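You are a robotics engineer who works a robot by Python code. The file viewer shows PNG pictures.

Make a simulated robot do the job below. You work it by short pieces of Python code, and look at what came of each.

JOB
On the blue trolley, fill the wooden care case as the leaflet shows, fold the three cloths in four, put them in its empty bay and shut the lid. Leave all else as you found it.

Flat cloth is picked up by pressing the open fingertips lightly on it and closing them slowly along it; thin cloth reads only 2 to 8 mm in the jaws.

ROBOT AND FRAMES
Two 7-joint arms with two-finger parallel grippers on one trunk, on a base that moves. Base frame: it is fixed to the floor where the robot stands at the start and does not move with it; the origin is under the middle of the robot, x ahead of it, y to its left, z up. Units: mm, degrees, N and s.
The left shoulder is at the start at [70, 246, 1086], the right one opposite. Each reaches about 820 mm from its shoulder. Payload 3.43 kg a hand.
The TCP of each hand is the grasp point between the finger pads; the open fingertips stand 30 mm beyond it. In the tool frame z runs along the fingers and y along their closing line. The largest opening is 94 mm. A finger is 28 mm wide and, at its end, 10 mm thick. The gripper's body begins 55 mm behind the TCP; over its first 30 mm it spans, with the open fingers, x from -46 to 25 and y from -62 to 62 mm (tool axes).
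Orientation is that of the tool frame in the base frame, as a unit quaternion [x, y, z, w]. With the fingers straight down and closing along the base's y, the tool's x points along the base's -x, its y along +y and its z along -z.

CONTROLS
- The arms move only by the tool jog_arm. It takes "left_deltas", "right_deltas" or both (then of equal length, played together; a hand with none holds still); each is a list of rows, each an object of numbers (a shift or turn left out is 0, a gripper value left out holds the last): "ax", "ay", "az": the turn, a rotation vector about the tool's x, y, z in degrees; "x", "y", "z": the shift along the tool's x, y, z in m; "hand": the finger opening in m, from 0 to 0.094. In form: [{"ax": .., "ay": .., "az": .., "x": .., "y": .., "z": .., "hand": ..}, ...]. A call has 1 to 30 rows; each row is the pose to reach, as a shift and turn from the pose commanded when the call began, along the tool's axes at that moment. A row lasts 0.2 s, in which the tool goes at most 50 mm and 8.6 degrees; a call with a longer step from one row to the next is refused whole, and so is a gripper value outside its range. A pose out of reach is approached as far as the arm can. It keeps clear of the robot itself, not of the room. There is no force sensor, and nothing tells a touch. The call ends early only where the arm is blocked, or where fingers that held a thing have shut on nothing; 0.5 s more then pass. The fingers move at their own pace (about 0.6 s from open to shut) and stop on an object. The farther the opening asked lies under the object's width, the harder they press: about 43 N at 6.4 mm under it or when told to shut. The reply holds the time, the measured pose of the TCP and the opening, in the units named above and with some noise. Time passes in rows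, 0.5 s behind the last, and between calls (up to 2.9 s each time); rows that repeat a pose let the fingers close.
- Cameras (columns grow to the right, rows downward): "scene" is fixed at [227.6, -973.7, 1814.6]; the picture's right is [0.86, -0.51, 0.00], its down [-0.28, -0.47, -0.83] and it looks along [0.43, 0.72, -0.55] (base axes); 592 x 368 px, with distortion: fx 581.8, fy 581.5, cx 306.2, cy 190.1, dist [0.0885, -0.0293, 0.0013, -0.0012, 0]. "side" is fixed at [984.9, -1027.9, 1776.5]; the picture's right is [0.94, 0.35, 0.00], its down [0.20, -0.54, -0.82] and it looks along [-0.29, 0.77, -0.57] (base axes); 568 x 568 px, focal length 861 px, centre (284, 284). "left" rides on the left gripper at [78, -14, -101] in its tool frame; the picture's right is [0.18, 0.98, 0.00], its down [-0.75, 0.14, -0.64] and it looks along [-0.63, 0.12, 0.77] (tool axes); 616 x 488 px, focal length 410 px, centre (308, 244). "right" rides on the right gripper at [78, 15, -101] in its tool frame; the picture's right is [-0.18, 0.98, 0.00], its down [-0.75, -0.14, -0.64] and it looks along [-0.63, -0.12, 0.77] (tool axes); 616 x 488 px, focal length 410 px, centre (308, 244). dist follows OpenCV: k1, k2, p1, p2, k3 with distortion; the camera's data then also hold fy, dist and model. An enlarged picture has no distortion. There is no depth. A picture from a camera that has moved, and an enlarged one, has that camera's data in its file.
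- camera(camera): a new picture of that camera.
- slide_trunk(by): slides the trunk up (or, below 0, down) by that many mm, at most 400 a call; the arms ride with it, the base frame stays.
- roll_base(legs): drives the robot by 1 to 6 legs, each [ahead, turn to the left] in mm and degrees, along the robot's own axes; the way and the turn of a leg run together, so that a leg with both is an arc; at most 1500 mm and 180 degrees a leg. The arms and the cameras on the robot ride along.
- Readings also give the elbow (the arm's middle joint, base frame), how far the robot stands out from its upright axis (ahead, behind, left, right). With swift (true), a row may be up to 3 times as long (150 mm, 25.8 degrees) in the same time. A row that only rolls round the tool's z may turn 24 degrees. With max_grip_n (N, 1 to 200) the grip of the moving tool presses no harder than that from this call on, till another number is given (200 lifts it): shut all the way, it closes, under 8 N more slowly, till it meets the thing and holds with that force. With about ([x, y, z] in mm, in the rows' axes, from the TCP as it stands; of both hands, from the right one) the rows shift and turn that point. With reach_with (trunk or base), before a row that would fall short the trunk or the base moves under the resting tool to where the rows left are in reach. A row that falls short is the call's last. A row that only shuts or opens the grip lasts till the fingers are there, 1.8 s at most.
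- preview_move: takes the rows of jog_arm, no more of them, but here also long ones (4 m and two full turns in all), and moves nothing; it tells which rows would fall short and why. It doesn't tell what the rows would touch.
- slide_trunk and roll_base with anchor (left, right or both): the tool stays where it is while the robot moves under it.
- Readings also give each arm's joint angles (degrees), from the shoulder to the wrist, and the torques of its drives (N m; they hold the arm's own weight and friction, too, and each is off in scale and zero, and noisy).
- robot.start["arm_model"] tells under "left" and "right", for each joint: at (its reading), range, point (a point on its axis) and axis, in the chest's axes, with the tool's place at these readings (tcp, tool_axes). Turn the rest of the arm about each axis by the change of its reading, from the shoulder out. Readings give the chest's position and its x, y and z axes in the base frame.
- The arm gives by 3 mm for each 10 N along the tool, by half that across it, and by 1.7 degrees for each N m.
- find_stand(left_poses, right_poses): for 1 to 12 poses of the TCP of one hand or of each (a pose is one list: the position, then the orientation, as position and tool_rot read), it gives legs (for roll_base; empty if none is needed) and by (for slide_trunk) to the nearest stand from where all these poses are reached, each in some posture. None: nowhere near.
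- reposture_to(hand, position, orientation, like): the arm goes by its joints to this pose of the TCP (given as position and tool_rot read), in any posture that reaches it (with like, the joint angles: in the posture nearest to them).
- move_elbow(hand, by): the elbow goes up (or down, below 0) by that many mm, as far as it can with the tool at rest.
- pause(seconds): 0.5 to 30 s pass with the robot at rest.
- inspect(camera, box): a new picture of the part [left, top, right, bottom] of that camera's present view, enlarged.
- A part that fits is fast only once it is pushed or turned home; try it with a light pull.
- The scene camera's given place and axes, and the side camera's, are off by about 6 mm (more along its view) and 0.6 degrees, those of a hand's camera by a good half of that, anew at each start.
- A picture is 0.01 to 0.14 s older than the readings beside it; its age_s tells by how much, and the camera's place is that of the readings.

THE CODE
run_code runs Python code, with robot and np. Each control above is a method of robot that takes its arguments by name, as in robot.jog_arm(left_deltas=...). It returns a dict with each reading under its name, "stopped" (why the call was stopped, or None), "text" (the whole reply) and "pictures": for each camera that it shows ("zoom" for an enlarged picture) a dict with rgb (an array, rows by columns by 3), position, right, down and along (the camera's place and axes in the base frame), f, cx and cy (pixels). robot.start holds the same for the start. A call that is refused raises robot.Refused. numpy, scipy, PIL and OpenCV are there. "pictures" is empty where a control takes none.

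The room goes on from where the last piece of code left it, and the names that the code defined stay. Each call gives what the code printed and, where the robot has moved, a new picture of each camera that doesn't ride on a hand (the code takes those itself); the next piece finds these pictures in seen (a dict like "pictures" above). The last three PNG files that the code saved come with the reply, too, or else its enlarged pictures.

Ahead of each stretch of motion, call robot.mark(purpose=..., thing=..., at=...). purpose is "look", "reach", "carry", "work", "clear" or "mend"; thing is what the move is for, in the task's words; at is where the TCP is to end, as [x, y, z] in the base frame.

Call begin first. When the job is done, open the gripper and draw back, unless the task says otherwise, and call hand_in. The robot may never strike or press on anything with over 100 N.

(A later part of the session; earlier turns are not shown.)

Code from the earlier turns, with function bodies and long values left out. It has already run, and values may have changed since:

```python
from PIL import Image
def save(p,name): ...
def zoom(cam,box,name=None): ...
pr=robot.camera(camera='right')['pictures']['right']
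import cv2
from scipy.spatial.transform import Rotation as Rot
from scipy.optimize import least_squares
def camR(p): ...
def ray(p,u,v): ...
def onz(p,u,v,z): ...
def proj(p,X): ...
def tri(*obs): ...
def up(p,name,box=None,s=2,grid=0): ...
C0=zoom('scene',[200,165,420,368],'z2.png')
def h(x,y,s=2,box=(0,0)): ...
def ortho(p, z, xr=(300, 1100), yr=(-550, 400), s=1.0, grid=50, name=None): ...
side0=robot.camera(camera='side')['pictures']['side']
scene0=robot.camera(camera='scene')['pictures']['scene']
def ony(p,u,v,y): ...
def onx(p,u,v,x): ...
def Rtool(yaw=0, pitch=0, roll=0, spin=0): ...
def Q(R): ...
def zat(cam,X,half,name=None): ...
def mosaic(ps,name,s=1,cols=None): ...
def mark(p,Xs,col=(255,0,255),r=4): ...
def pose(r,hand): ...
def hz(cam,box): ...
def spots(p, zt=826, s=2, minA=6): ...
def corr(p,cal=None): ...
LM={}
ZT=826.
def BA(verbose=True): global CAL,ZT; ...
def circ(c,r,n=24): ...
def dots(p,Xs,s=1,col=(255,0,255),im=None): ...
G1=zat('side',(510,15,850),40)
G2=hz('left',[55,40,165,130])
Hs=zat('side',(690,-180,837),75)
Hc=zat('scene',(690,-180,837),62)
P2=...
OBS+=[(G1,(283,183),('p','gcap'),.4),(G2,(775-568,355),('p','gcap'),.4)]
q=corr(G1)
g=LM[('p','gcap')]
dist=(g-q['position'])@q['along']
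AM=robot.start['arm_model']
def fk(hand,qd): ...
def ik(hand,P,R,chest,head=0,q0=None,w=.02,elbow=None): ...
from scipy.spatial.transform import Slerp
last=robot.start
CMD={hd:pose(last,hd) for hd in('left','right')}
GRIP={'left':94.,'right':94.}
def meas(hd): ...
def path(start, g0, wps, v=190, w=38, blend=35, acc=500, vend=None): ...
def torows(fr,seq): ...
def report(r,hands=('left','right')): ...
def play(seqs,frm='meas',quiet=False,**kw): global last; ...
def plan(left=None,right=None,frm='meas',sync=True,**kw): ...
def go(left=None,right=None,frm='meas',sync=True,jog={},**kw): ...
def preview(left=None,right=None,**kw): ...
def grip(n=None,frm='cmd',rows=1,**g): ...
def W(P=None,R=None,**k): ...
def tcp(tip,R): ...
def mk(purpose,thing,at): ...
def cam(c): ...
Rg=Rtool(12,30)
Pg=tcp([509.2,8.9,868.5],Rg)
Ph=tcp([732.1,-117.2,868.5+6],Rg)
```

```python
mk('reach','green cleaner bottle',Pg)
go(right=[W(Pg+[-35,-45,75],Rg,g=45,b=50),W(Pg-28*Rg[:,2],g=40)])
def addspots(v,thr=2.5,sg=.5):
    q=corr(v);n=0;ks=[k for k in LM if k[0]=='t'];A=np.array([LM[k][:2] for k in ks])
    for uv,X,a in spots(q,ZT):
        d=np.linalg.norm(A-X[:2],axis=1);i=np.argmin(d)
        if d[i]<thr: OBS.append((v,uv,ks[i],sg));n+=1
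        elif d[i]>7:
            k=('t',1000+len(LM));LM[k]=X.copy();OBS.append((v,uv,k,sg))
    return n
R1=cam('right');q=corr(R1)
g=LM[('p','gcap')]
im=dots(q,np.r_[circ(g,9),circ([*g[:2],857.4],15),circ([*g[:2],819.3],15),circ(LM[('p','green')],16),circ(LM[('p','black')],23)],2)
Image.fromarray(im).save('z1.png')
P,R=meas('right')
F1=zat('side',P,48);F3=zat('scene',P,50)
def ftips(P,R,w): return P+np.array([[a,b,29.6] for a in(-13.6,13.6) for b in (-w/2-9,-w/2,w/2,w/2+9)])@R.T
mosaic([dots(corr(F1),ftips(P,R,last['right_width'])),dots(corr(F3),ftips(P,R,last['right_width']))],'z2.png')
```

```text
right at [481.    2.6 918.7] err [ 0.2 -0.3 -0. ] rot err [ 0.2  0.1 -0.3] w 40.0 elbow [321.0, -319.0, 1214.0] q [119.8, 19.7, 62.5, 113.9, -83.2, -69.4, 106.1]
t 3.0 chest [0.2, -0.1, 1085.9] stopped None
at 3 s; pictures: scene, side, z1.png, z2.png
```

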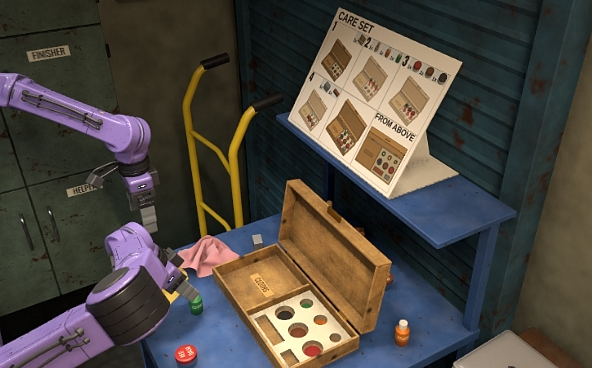

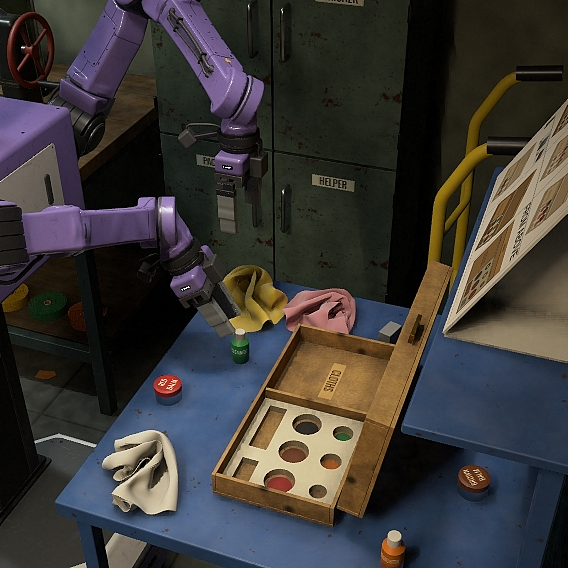

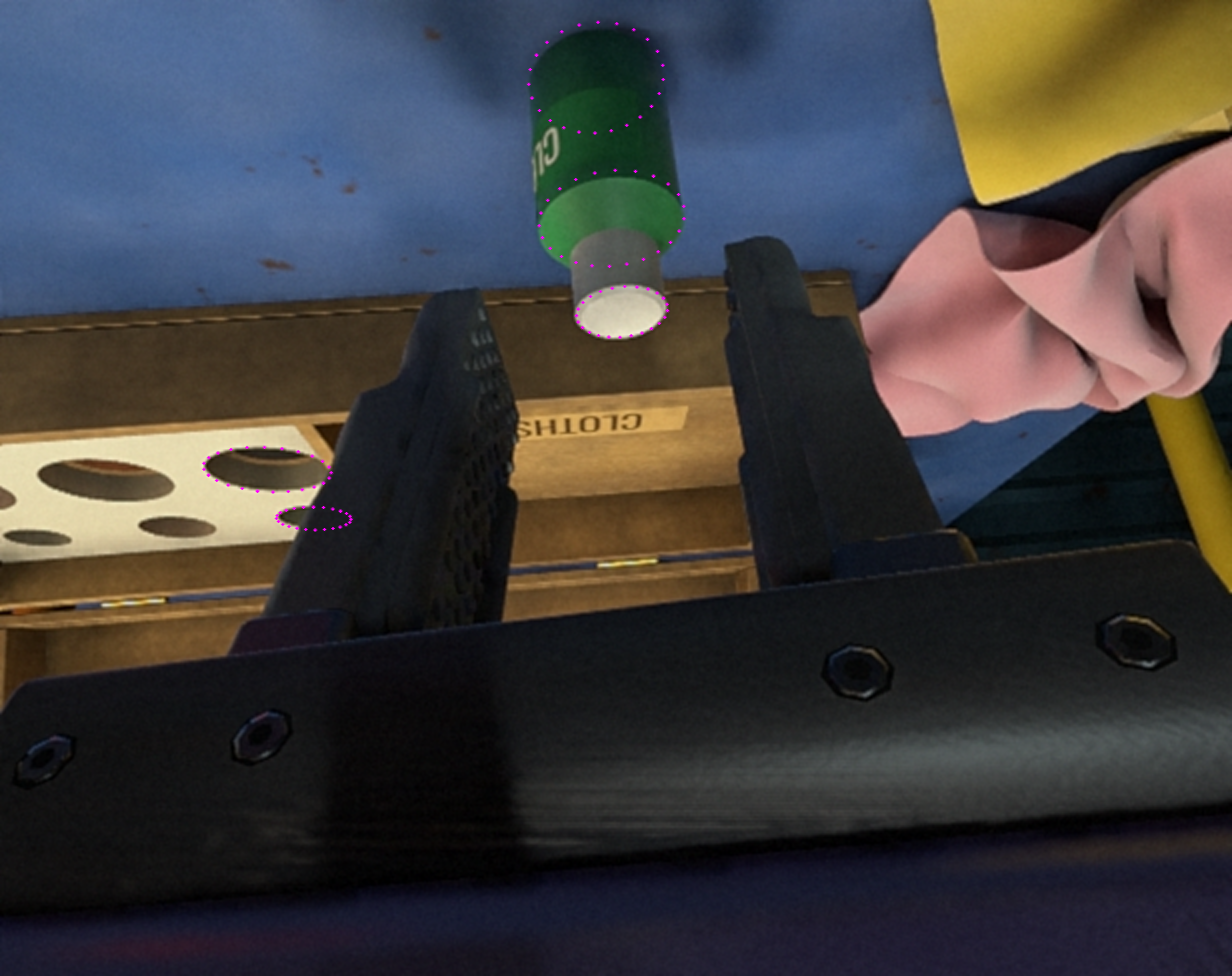

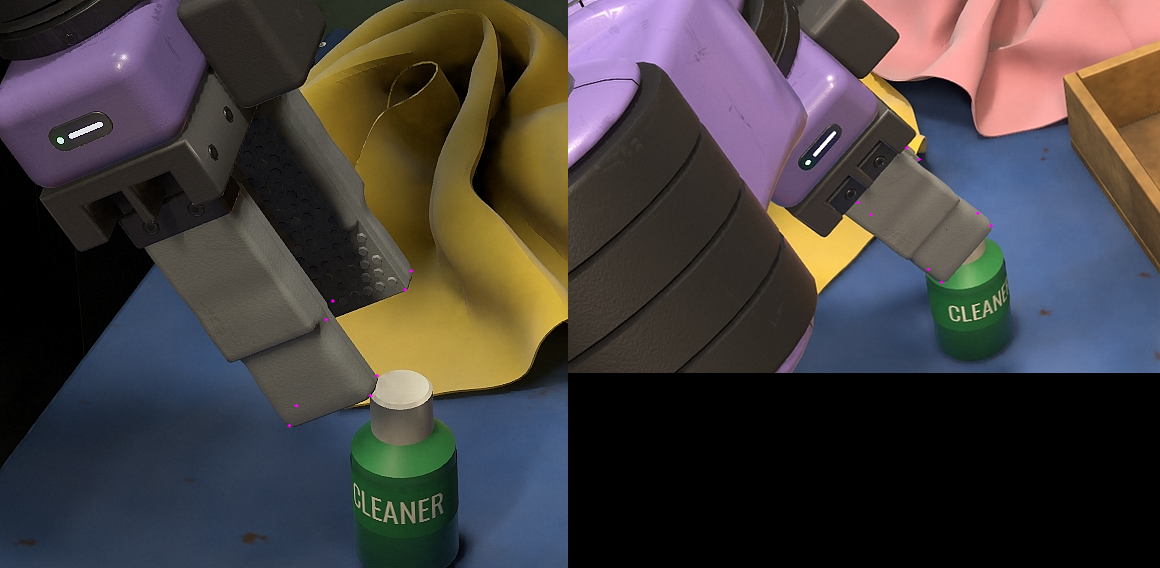

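```python
OBS.append((R1,h(620,312),('p','gcap'),.4)); print(addspots(R1))
go(right=[W(Pg,Rg,g=32,v=90)])
r=grip(n=15,right=0)
Pgr,Rgr=meas('right')
def held(Xw,PR_): return PR_[1].T@(np.array(Xw,float)-PR_[0])
HB=held([509.2,8.9,ZT],(Pgr,Rgr))
if 13<r['right_width']<21:
    Ph=LM[('p','green')]+[0,0,5]-Rg@HB
    mk('carry','green cleaner bottle',Ph-[0,0,16.5])
    go(right=[W(Pg+[5,-5,62],b=30),W(Ph+[-10,0,45],b=30),W(Ph,v=90)])
    def hover(hd,HB,rad,target,hrad,hts=(0,38),name='z1.png'):
        P,R=meas(hd);B=P+R@HB;print('bottom',B,'target',target,'diff',target-B)
        Xs=np.concatenate([circ(B+[0,0,a],rad) for a in hts]);Hh=circ(target,hrad)
        a=zat('side',target+[0,0,12],32);b=zat('scene',target+[0,0,12],34)
        c0=cam(hd);u,v=proj(corr(c0),target)[0];u=min(max(u,100),516);v=min(max(v,80),408)
        c=hz(hd,[int(u-100),int(v-80),int(u+100),int(v+80)])
        ims=[dots(corr(p),Hh,col=(0,255,255),im=dots(corr(p),Xs)) for p in(a,b,c)]
        mosaic(ims[:2],name);mosaic(ims[2:],'z2.png',1.5);return a,b,c
    hv=hover('right',HB,15,LM[('p','green')],16)
```

```text
4
right at [494.4   6.4 894.3] err [-0.1  0.6 -0.2] rot err [-0.1 -0.3  0.2] w 31.0 elbow [331.0, -312.0, 1196.0] q [115.7, 18.1, 61.5, 110.7, -87.5, -68.1, 105.5]
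t 4.3 chest [0.1, 0.1, 1085.9] stopped None
right at [494.7   6.5 895. ] err [0.2 0.7 0.5] rot err [-0.2 -0.2  0.2] w 17.1 elbow [331.0, -312.0, 1197.0] q [115.8, 18.1, 61.6, 110.6, -87.3, -68.1, 105.3]
t 5.8 chest [0.1, -0.0, 1085.8] stopped None
right at [ 718.1 -119.9  917. ] err [ 0.2 -0.1 -0.9] rot err [0.1 0.2 0. ] w 17.1 elbow [347.0, -322.0, 1131.0] q [101.5, 20.5, 68.5, 62.3, -71.0, -62.9, 49.4]
t 8.7 chest [0.3, -0.0, 1085.6] stopped None
bottom [ 732.3 -117.4  841.2] target [ 732.1 -117.2  837.1] diff [-0.2  0.1 -4.1]
at 9 s; pictures: scene, side, z1.png, z2.png
```

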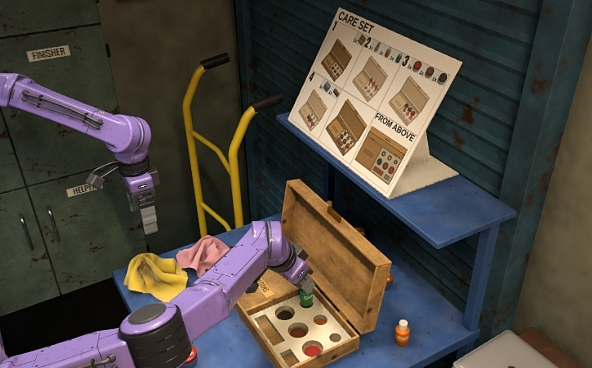

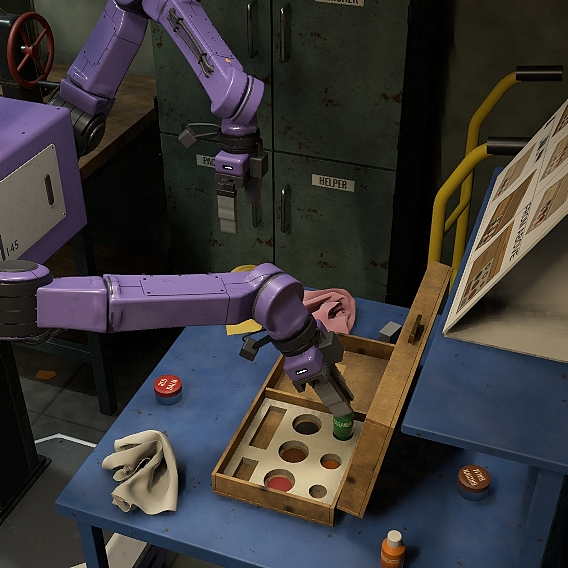

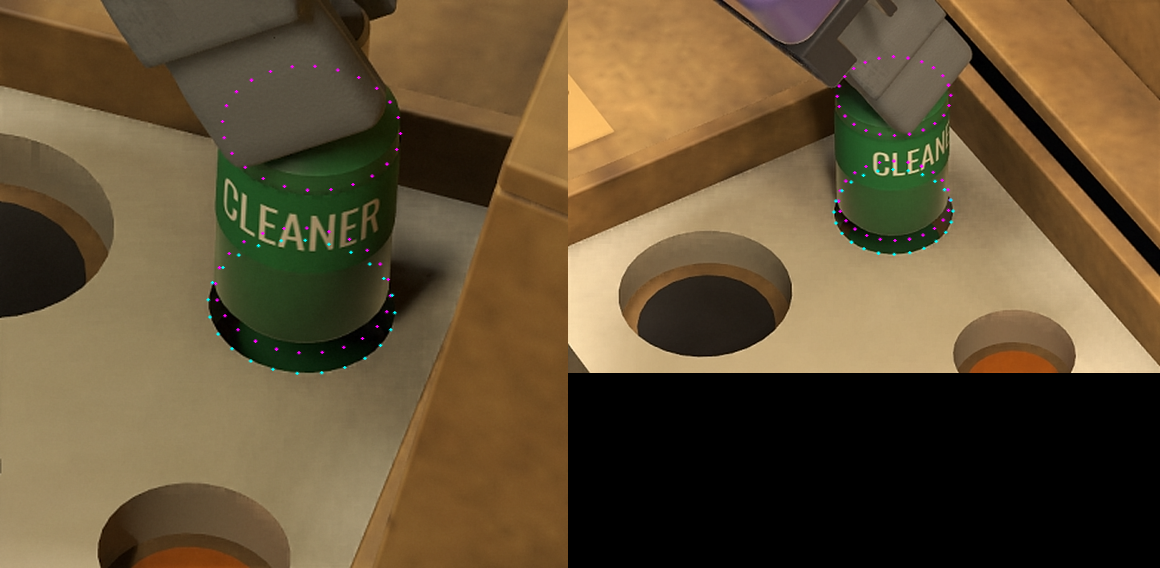

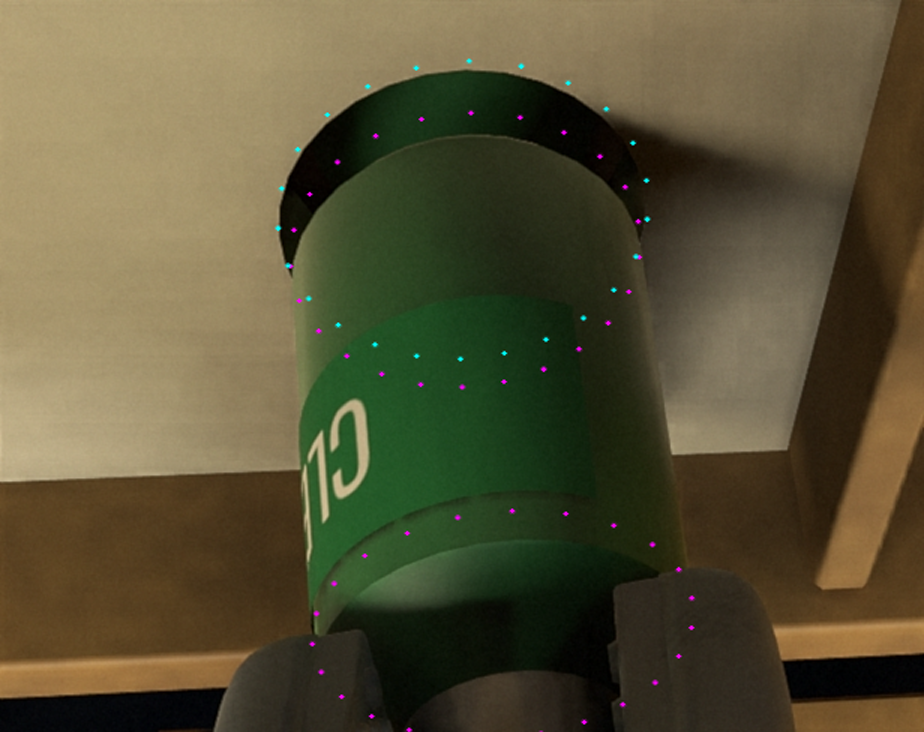

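```python
P,R=meas('right')
go(right=[W(P+[-0.2,0.1,-16],R,v=35)])
P2_,_=meas('right');print('dropped',P[2]-P2_[2])
a=zat('side',LM[('p','green')]+[0,0,12],32);b=zat('scene',LM[('p','green')]+[0,0,12],34);mosaic([a,b],'z1.png')
O1=zat('side',(860,-310,860),40);O2=zat('scene',(860,-310,850),34);mosaic([O1,O2],'z2.png')
```

```text
right at [ 717.9 -119.4  901.1] err [0.  0.4 0.1] rot err [-0.1 -0.1 -0. ] w 17.1 elbow [349.1, -321.0, 1125.0] q [100.4, 20.2, 67.4, 62.3, -72.2, -60.8, 49.4]
t 9.6 chest [0.3, -0.0, 1085.6] stopped None
dropped 15.899999999999977
at 10 s; pictures: scene, side, z1.png, z2.png
```

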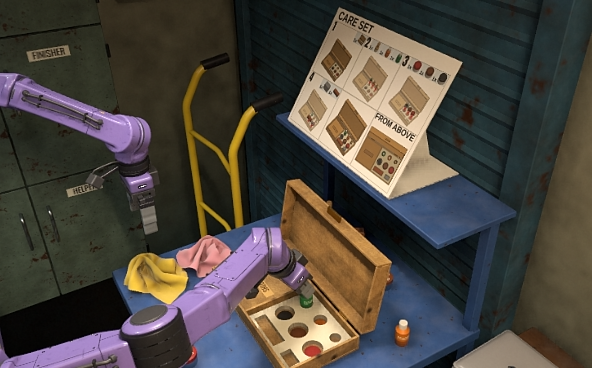

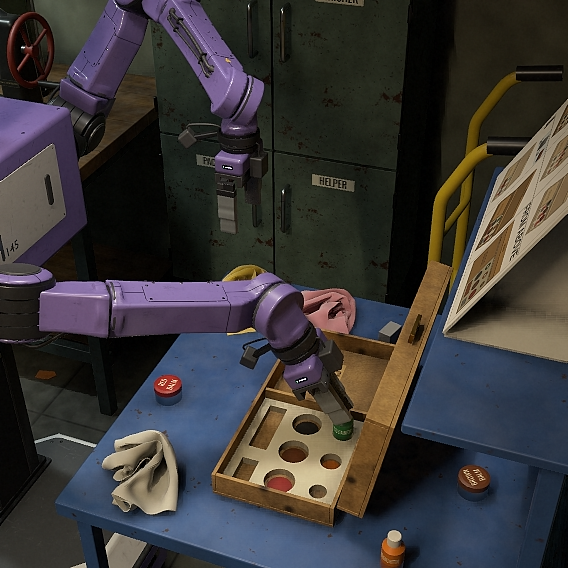

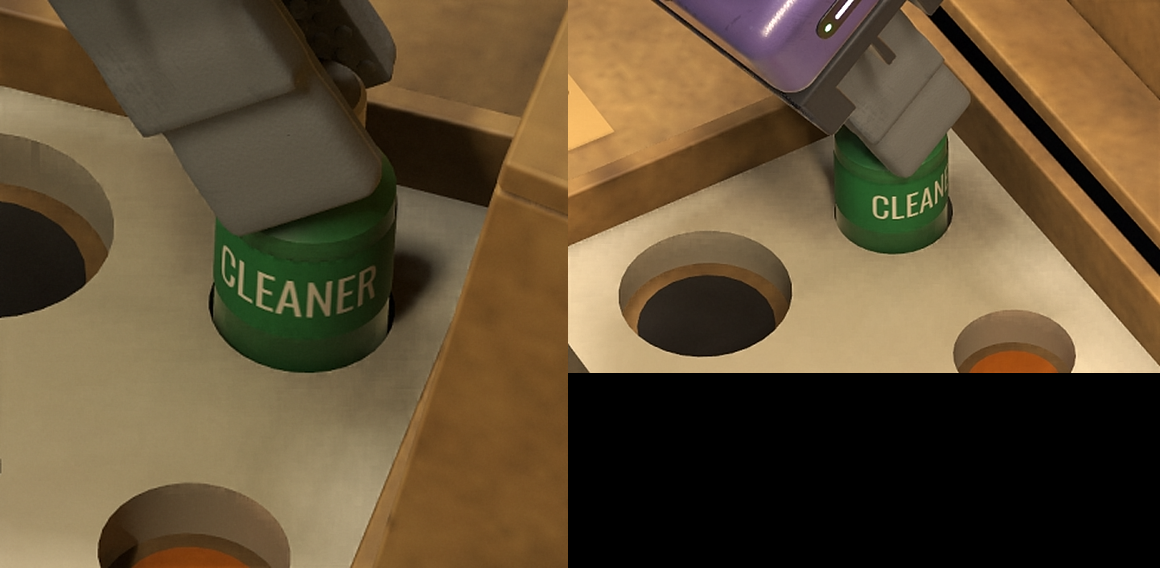

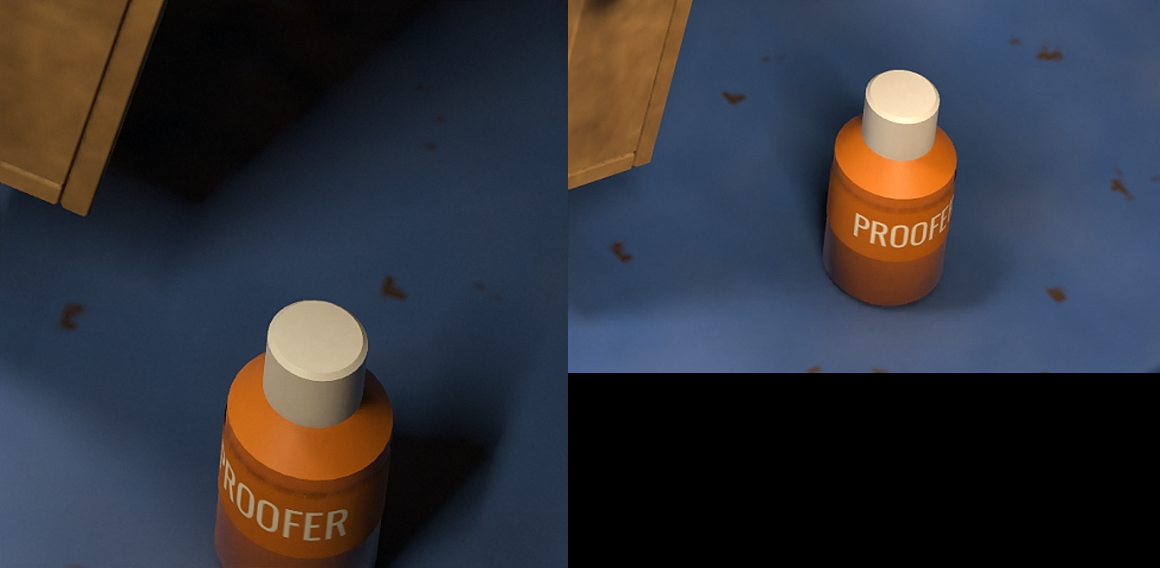

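```python
oc,e=tri((corr(O1),317,336),(corr(O2),902-568,94));print('orange cap',oc,e)
P,R=meas('right')
mk('clear','green cleaner bottle',[470,-290,990])
grip(right=34)
go(right=[W(P-45*R[:,2]+[0,0,8],R,v=120,b=25),W([470,-290,990],Rtool(40,30),g=40)])
mk('reach','orange proofer bottle',[720,-350,990])
r=robot.roll_base(legs=[[101,-35],[101,35],[60,0]]);last=r;print(r['text'])
CMD={hd:meas(hd) for hd in CMD}
```

```text
orange cap [ 860.4 -309.5  880.1] [0.0, 0.0]
right at [ 717.9 -119.5  900.9] err [ 0.   0.3 -0.1] rot err [-0.1 -0.1 -0. ] w 34.0 elbow [349.1, -321.0, 1125.0] q [100.4, 20.2, 67.4, 62.2, -72.2, -60.8, 49.4]
t 10.2 chest [0.2, -0.0, 1085.6] stopped None
right at [ 470.1 -290.2  990.5] err [ 0.1 -0.2  0.5] rot err [ 0.2 -0.1 -0.2] w 40.0 elbow [119.0, -533.0, 1104.0] q [122.5, 85.4, 68.9, 123.5, -57.9, -80.3, 21.2]
t 13.0 chest [0.1, -0.1, 1085.6] stopped None
time: 18.1
left_position: [708.2, 84.4, 1046.2]
left_tool_rot: [0.002, 1.0, 0.0, -0.001]
left_width: 94.0
left_joint angles: [157.3, 22.2, 33.8, 105.3, -8.8, -82.5, 63.2]
left_joint torques: [11.98, -1.26, 4.97, -6.61, 0.02, 0.05, 0.02]
left_elbow: [450.0, 278.0, 1329.0]
right_position: [718.2, -353.8, 990.3]
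right_tool_rot: [-0.327, 0.909, 0.088, 0.244]
right_width: 40.0
right_joint angles: [122.6, 85.4, 68.8, 123.5, -57.8, -80.4, 21.1]
right_joint torques: [8.58, -4.55, 8.03, -0.54, -0.07, 0.3, 0.06]
right_elbow: [366.0, -594.0, 1104.0]
trunk travel left (down, up): [-666.0, 174.0]
robot x, y, heading: [250.7, -62.1, -0.2]
stands out: [520.0, 270.0, 410.0, 600.0]
chest position: [250.3, -61.3, 1085.6]
chest axes: [[1.0, -0.0047, -0.0003], [0.0047, 1.0, 0.0001], [0.0003, -0.0001, 1.0]]
at 18 s; pictures: scene, side
```

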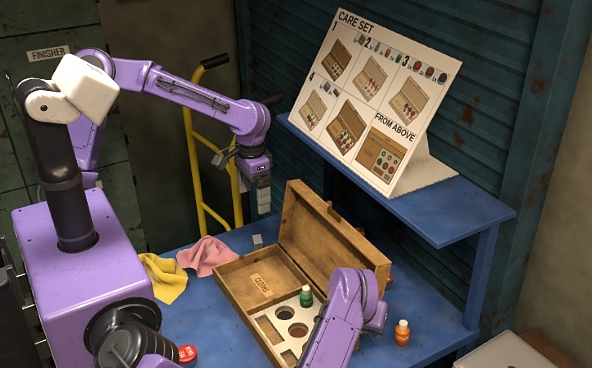

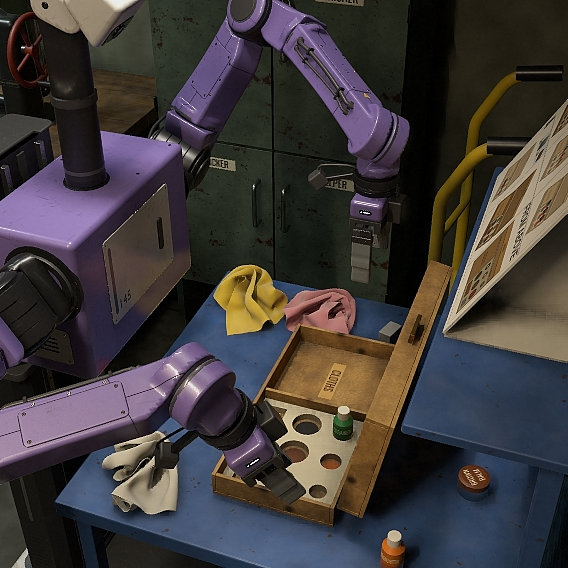

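```python
def boxpts(xr,yr,zr,st=8):
    g=[np.linspace(a,b,max(2,int(abs(b-a)/st)+1)) for a,b in(xr,yr,zr)];return np.stack(np.meshgrid(*g),-1).reshape(-1,3)
def gpts(hd,w):
    s=1 if hd=='right' else -1
    f=[boxpts((-14,14),(k*w/2,k*(w/2+10)),(8,30),5) for k in(1,-1)]+[boxpts((-14,14),(k*w/2,k*(w/2+17)),(-55,8)) for k in(1,-1)]
    b=[boxpts((-25,25),(-max(42,w/2+17),max(42,w/2+17)),(-85,-52)),boxpts((-50,-25),(-28,28),(-115,-55)),boxpts((-32,32),(-44,44),(-150,-85))]
    c=boxpts((70,105),(15*s-17,15*s+17),(-128,-95))
    u=np.random.RandomState(0).randn(150,3);wr=u/np.linalg.norm(u,axis=1)[:,None]*55+[0,0,-190]
    return {'fing':np.concatenate(f),'body':np.concatenate(b),'cam':c,'wrist':wr}
HINGE=np.array([770.5,0,860.5])
def obst(lid=100):
    I=np.eye(3);o={}
    def B(x,y,z): return (np.array([np.mean(x),np.mean(y),np.mean(z)]),np.array([np.ptp(x),np.ptp(y),np.ptp(z)])/2,I)
    o['table']=B((380,1040),(-370,252),(797,819.3));o['shelf']=B((865,1070),(-370,256),(1110,1132))
    o['postR']=B((1010,1038),(-367,-339),(819,1110));o['postL']=B((1010,1038),(224,252),(819,1110))
    o['front']=B((585,593),(-278,90),(819,860.5));o['back']=B((762,769.5),(-278,90),(819,860.5));o['cl']=B((585,769),(83,90),(819,860.5));o['cr']=B((585,769),(-278,-270.5),(819,860.5));o['div']=B((593,762),(-88,-81),(819,856));o['foam']=B((593,762),(-270,-88),(819,837))
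    o['truck']=B((750,800),(308,350),(0,1040));o['truckh']=B((780,930),(302,338),(1030,1160));o['wall']=B((1075,1200),(-900,900),(0,2000))
    Rl=Rot.from_euler('y',lid,degrees=True).as_matrix()
    o['lid']=(HINGE+Rl@np.array([-92.5,0,19])+[0,-93,0],np.array([93,185,19]),Rl)
    return o
def sdf(X,b):
    d=np.abs((X-b[0])@b[2])-b[1];return np.linalg.norm(np.maximum(d,0),axis=1)+np.minimum(d.max(1),0)
def clear(hd,seq,lid=100,thr=25,extra={}):
    o={**obst(lid),**extra};res={}
    for i,(P,R,g) in enumerate(seq):
        for nm,X in gpts(hd,g).items():
            Xw=P+X@R.T
            for k,b in o.items():
                d=sdf(Xw,b).min()
                if d<thr and d<res.get((nm,k),(1e9,))[0]: res[(nm,k)]=(round(float(d),1),i)
    print(hd,len(seq),'rows; near:',res)
Ro=Rtool(72,32);Po=tcp([*oc[:2],869],Ro)
wp=[W([790,-395,975],Rtool(62,32),b=50),W(Po-38*Ro[:,2],Ro)]
clear('right',plan(right=wp+[W(Po)])['right']);preview(right=wp+[W(Po)])
```

```text
right 9 rows; near: {('fing', 'lid'): (22.2, 8)}
9 rows: every row is in reach
at 18 s; pictures: scene, side
```

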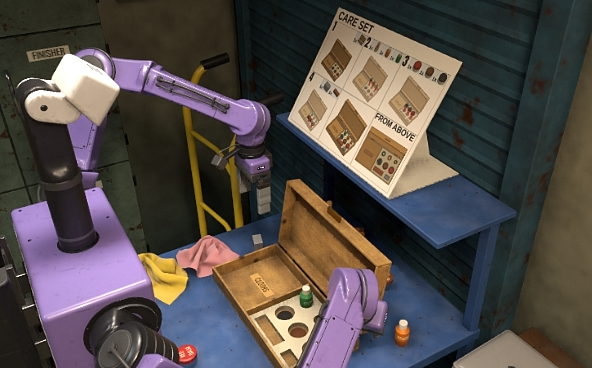

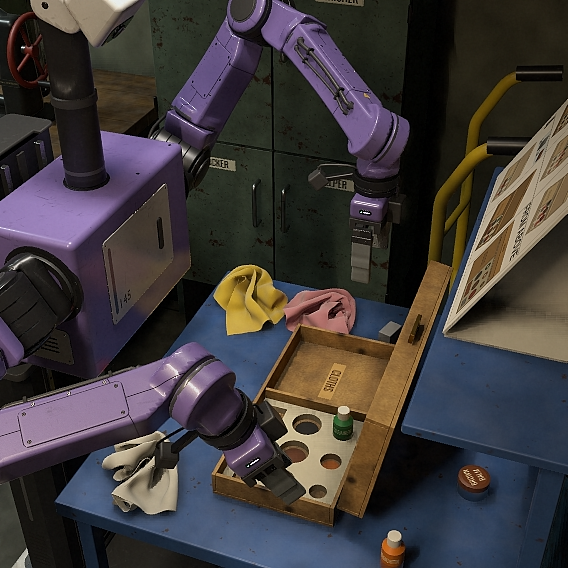

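```python
mk('reach','orange proofer bottle',Po)
go(right=wp)
R2=cam('right');q=corr(R2)
def gam(im,g=.55): return (np.clip(np.asarray(im)/255.,0,1)**g*255).astype(np.uint8)
im=dots(q,np.r_[circ(oc,9),circ([*oc[:2],857.4],15),circ([*oc[:2],819.3],15)],2)
Image.fromarray(gam(im)).save('z1.png')
```

```text
right at [ 849.4 -343.7  926.4] err [ 0.2  0.1 -0.3] rot err [ 0.   0.4 -0.1] w 40.0 elbow [499.0, -533.0, 1125.0] q [105.7, 56.0, 67.8, 80.0, -31.4, -75.6, -37.3]
t 20.1 chest [250.3, -61.3, 1085.6] stopped None
at 20 s; pictures: scene, side, z1.png
```

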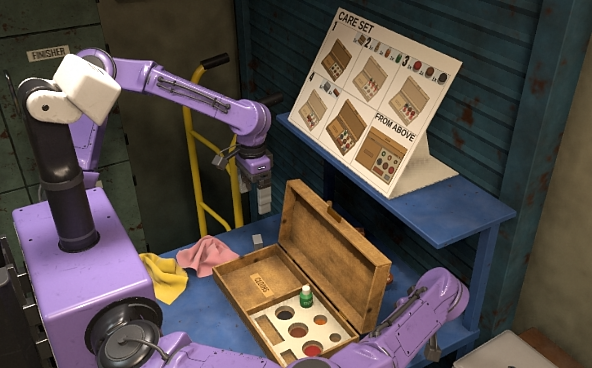

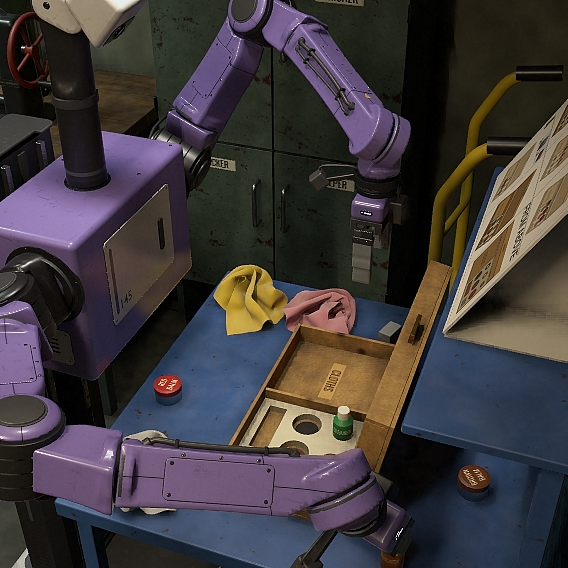

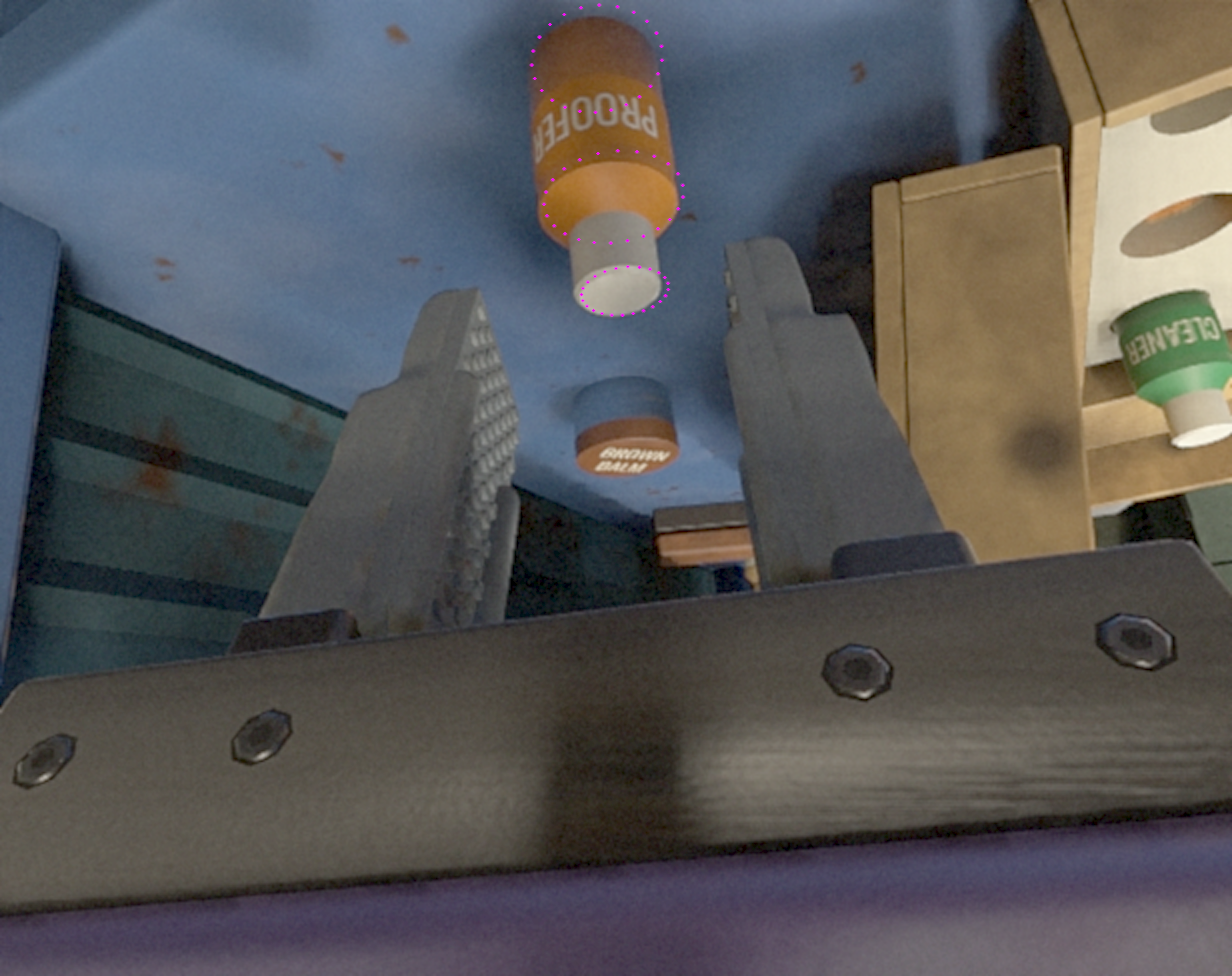

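```python
LM[('p','ocap')]=oc.copy();OBS+=[(O1,(317,336),('p','ocap'),.4),(O2,(902-568,94),('p','ocap'),.4),(R2,h(618,291),('p','ocap'),.4)]
print(addspots(R2));BA();oc=LM[('p','ocap')];print(oc)
R2z=hz('right',[280,170,420,300])
Po=tcp([*oc[:2],869],Ro)
go(right=[W(Po,Ro,g=32,v=90)])
r=grip(n=15,right=0)
HB=held([*oc[:2],ZT],meas('right'))
R3=cam('right');Image.fromarray(gam(cv2.resize(R3['rgb'],None,fx=2,fy=2))).save('z1.png');Image.fromarray(gam(R2z['rgb'])).save('z2.png')
```

```text
1
side [-1.26, -1.87, -4.13, -0.27, -0.08, 0.09] n 71 med 0.09
scene [0.65, 1.26, 1.98, -0.05, -0.31, -0.11] n 50 med 0.11
left [-0.32, 0.47, -0.08, -0.03, -0.22, -0.17] n 9 med 0.07
right [-0.59, 2.77, 6.39, -0.16, 0.05, -0.17] n 25 med 0.09
ZT 818.8967472315238 known res [0.5 2.  0.9 2.  1.  0.3 0.1 0.1 0.3 0.2 0.2 0.3 0.5 0.5]
[ 861.7 -309.3  879.5]
right at [ 856.8 -323.8  894.8] err [0.  0.6 0.4] rot err [-0.4 -0.2  0.3] w 33.0 elbow [512.0, -524.0, 1113.0] q [101.3, 53.3, 68.9, 79.2, -34.6, -70.5, -38.9]
t 21.4 chest [250.2, -61.1, 1085.2] stopped None
right at [ 857.2 -324.3  894.8] err [0.4 0.1 0.4] rot err [-0.2 -0.3  0.3] w 17.1 elbow [511.0, -524.0, 1113.0] q [101.2, 53.3, 68.9, 79.1, -34.4, -70.4, -39.3]
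t 23.0 chest [250.2, -61.2, 1085.2] stopped None
at 23 s; pictures: scene, side, z1.png, z2.png
```

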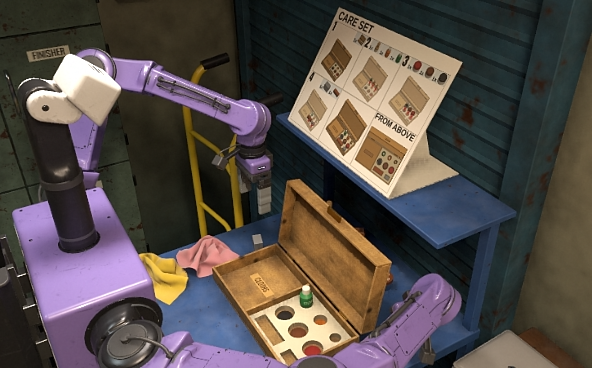

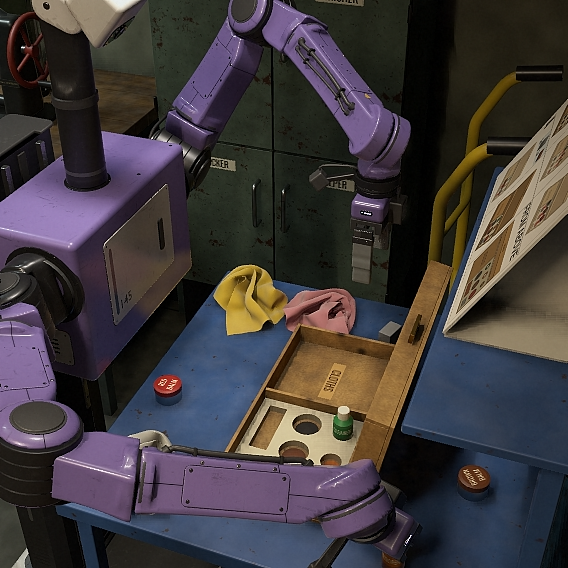

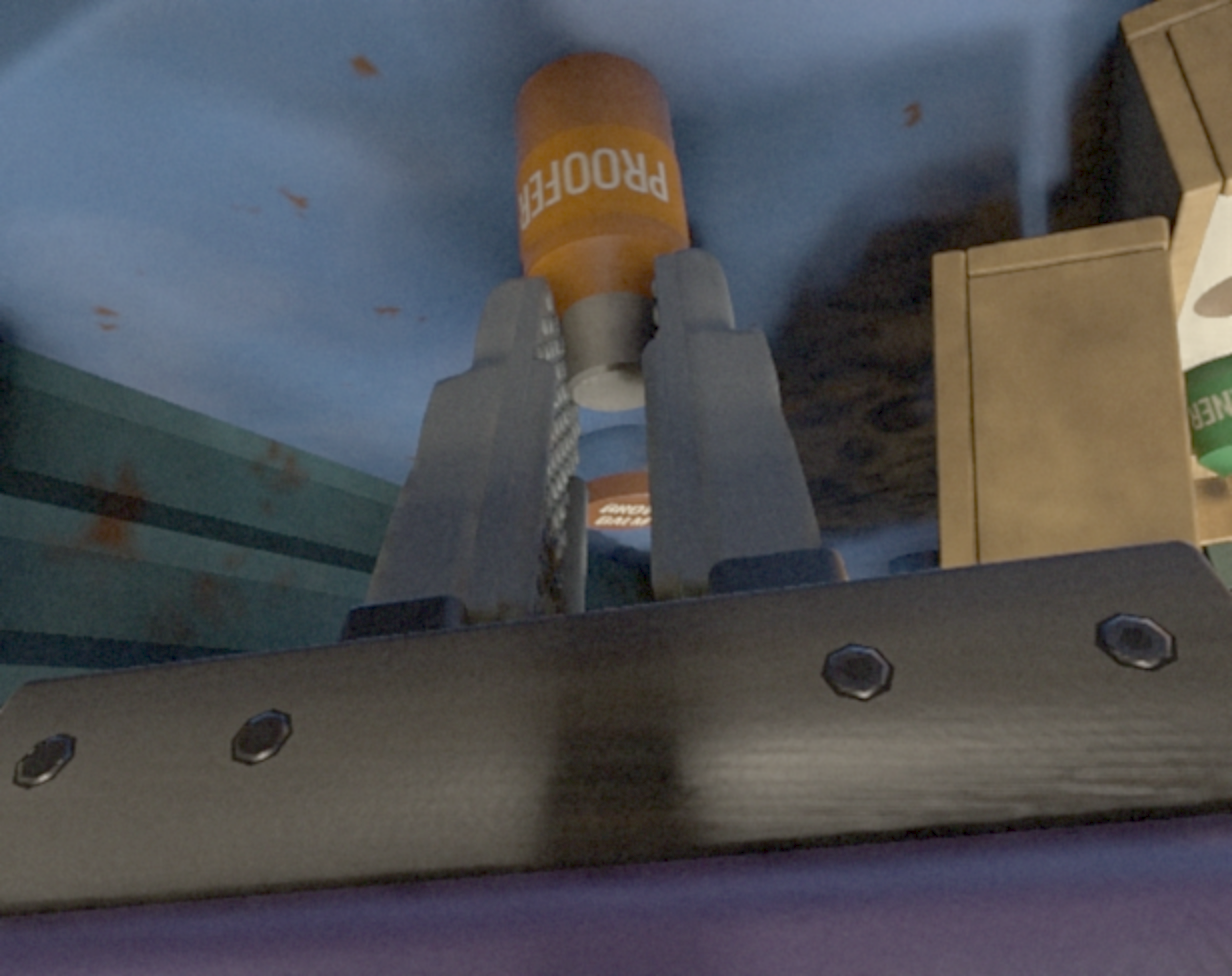

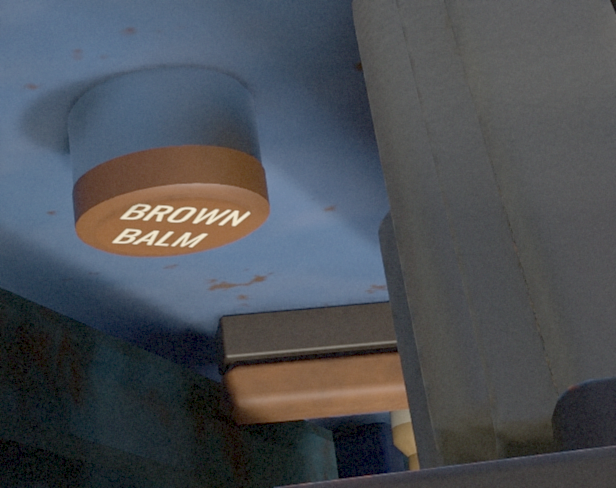

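```python
q=corr(R3);print('tin foot',onz(q,*h(918,552),ZT),onz(q,*h(889,566),ZT))
q=corr(R2z);print('brush foot',onz(q,221,317,ZT),onz(q,390,302,ZT))
print('brown',tri((q,172,220),(corr(side0),475,476)))
print('dauber',tri((q,412,450),(corr(C0),*h(663,150))))
for k in ['green','orange','tan','black','brown','red']: print(k,LM[('p',k)])
Ri=Rtool(25,30);Ph=LM[('p','orange')]+[0,0,4]-Ri@HB
wp=[W(Po+[-12,-22,62],Ro,b=30),W([745,-335,970],Rtool(50,30),b=50),W(Ph+[-10,-20,50],Ri,b=30),W(Ph,v=90)]
sq=plan(right=wp)['right'];clear('right',sq);preview(right=wp)
o=obst();print([round(min(sdf(circ(P+R@HB,15),b).min() for b in o.values())) for P,R,g in sq])
```

```text
tin foot [863.8 185.  818.9] [889.3 218.8 818.9]
brush foot [998.4  24.9 818.9] [946.5  53.2 818.9]
brown (array([ 938.2, -142.2,  847.6]), [0.1, 0.1])
dauber (array([984.8, 181.2, 846. ]), [1.0, 1.0])
green [ 733.  -117.   836.7]
orange [ 733.7 -178.   836.7]
tan [ 734.2 -238.9  836.7]
black [ 675.  -117.5  836.4]
brown [ 675.5 -178.6  836.5]
red [ 676.  -239.5  836.1]
right 13 rows; near: {}
13 rows: every row is in reach
[8, 34, 42, 35, 31, 21, 18, 26, 33, 28, 19, 12, 4]
at 23 s; pictures: scene, side
```

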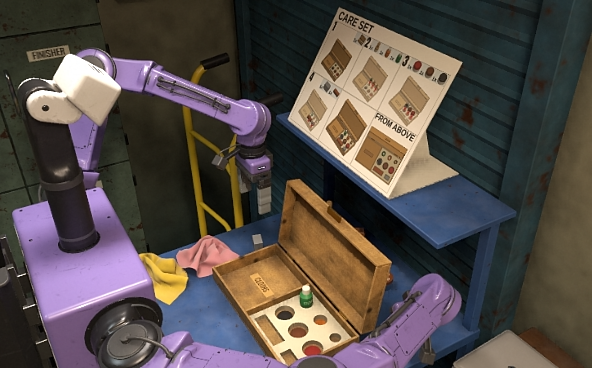

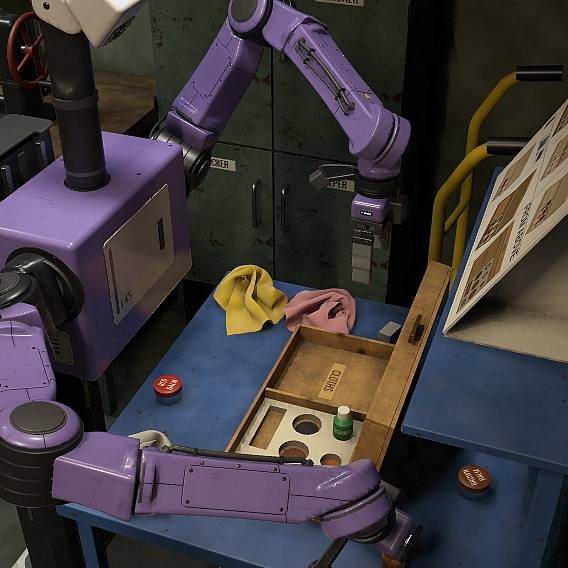

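```python
mk('carry','orange proofer bottle',Ph-[0,0,15.5])
wp=[W(Po+[-12,-22,62],Ro,b=30),W([735,-340,970],Rtool(50,30),b=45),W(Ph+[-12,-20,50],Ri,b=30),W(Ph,v=90)]
go(right=wp)
hv=hover('right',HB,15,LM[('p','orange')],16)
```

```text
right at [ 722.3 -183.4  916.9] err [ 0.2  0.8 -0.2] rot err [-0.1  0.  -0. ] w 17.1 elbow [502.0, -518.0, 1171.0] q [118.9, 51.1, 59.6, 128.2, -88.7, -64.1, 74.7]
t 26.1 chest [250.2, -61.3, 1086.3] stopped None
bottom [ 733.8 -177.4  840.5] target [ 733.7 -178.   836.7] diff [-0.1 -0.6 -3.8]
at 26 s; pictures: scene, side, z1.png, z2.png
```

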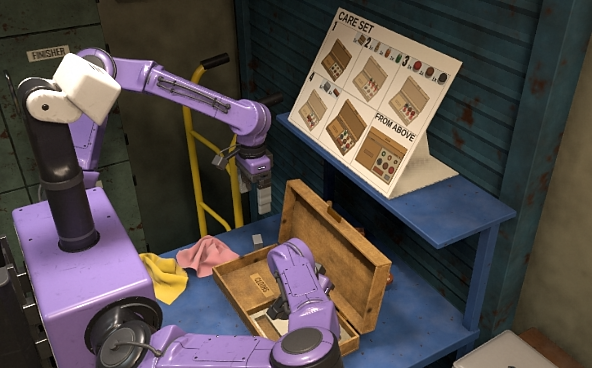

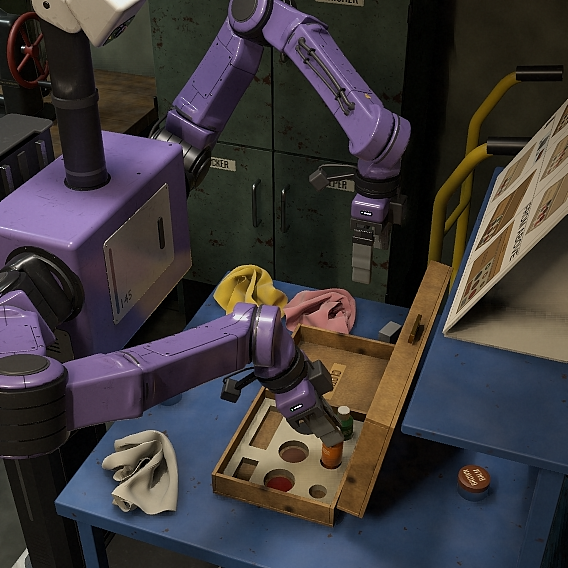

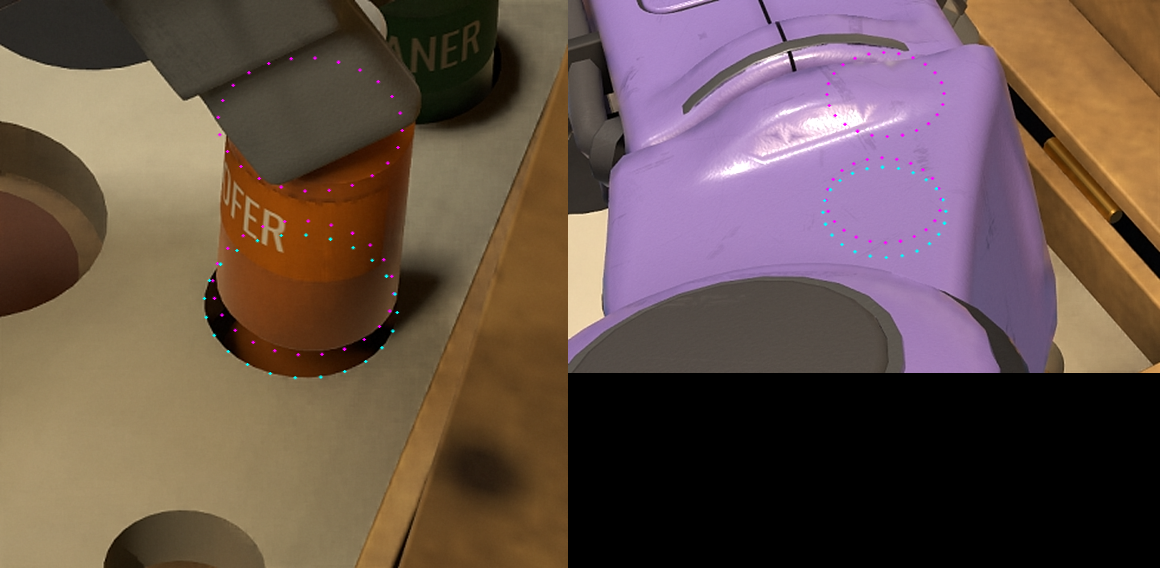

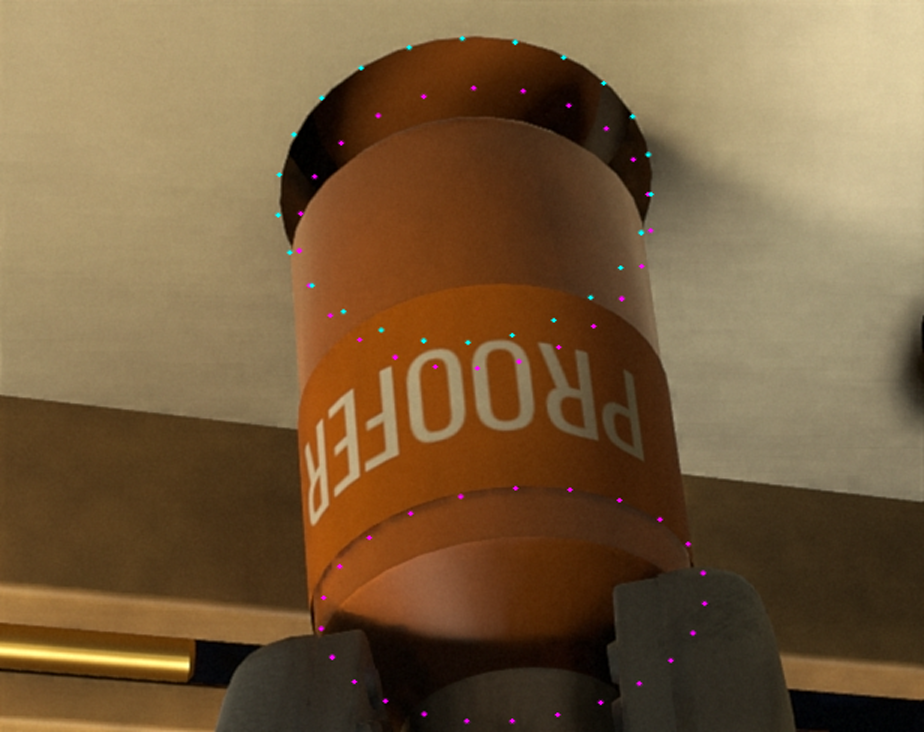

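```python
P,R=meas('right')
go(right=[W(P+[-1.1,-0.5,-1.5],R,v=25,b=0),W(P+[-1.1,-0.5,-15.5],R,v=35)])
print('dropped',P[2]-meas('right')[0][2])
a=zat('side',LM[('p','orange')]+[0,0,12],32);mosaic([a],'z1.png')
qr=corr(pr);qs=corr(scene0)
for z in (700,750,800,850,900): print(z,'desk edge',onz(qr,247,235,z),onz(qr,278,303,z),'scene',onz(qs,530,329,z),'box',onz(qs,508,331,z),onz(qs,452,364,z))
ch=np.array(last['chest position']);qL=last['left_joint angles']
for nm,tip,R in [('dauber',[975,160,865],Rtool(-8,35)),('hole',[734,-239,872],Rtool(-45,35)),('black',[865,207,840],Rtool(0,30)),('bhole',[675,-117,846],Rtool(-60,30)),('brush',[968,57,842],Rtool(-55,45))]:
    q_,e,pp=ik('left',tcp(tip,R),R,ch,0,qL);print(nm,q_,round(e,1),'elbow',pp[3],'wrist',pp[5])
```

```text
right at [ 721.2 -184.1  901.8] err [ 0.  -0.2  0.4] rot err [ 0.1 -0.1  0. ] w 17.1 elbow [505.0, -517.0, 1165.0] q [117.3, 50.9, 58.4, 128.4, -92.1, -62.7, 75.8]
t 27.0 chest [250.3, -61.3, 1086.3] stopped None
dropped 15.100000000000023
700 desk edge [ 688.2 -460.8  700. ] [ 840.2 -449.6  700. ] scene [1244.3 -357.4  700. ] box [1191.7 -335.1  700. ] [ 999.6 -343.   700. ]
750 desk edge [ 650.4 -444.2  750. ] [ 786.  -434.1  750. ] scene [1198.7 -385.1  750. ] box [1148.5 -363.8  750. ] [ 964.9 -371.3  750. ]
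800 desk edge [ 612.5 -427.5  800. ] [ 731.8 -418.7  800. ] scene [1153.  -412.7  800. ] box [1105.2 -392.5  800. ] [ 930.3 -399.6  800. ]
850 desk edge [ 574.6 -410.9  850. ] [ 677.6 -403.3  850. ] scene [1107.4 -440.4  850. ] box [1061.9 -421.1  850. ] [ 895.6 -428.   850. ]
900 desk edge [ 536.7 -394.3  900. ] [ 623.4 -387.8  900. ] scene [1061.7 -468.1  900. ] box [1018.6 -449.8  900. ] [ 861.  -456.3  900. ]
dauber [121.8  18.4  24.4  75.1 -49.2 -27.   35. ] 0.0 elbow [ 571.   265.  1210.3] wrist [ 850.   177.5 1045.2]
hole [140.6 -22.   41.7  94.7 -51.7 -13.7  51.1] 0.0 elbow [ 502.7   58.3 1274.2] wrist [ 644.8 -149.8 1052.2]
black [138.3  10.6   3.8 102.3 -47.6 -10.5  43.6] 0.0 elbow [ 531.6  236.6 1279.5] wrist [ 755.   207.  1030.5]
bhole [143.4  -3.4  36.3 119.5 -55.6  -3.9  24.6] 0.0 elbow [ 511.   150.6 1303.4] wrist [ 620.   -21.7 1036.5]
brush [ 95.9  30.2  62.2  62.1 -27.9 -39.8 -39.8] 0.0 elbow [ 583.6  308.  1099.5] wrist [878.7 184.4 997.6]
at 27 s; pictures: scene, side, z1.png
```

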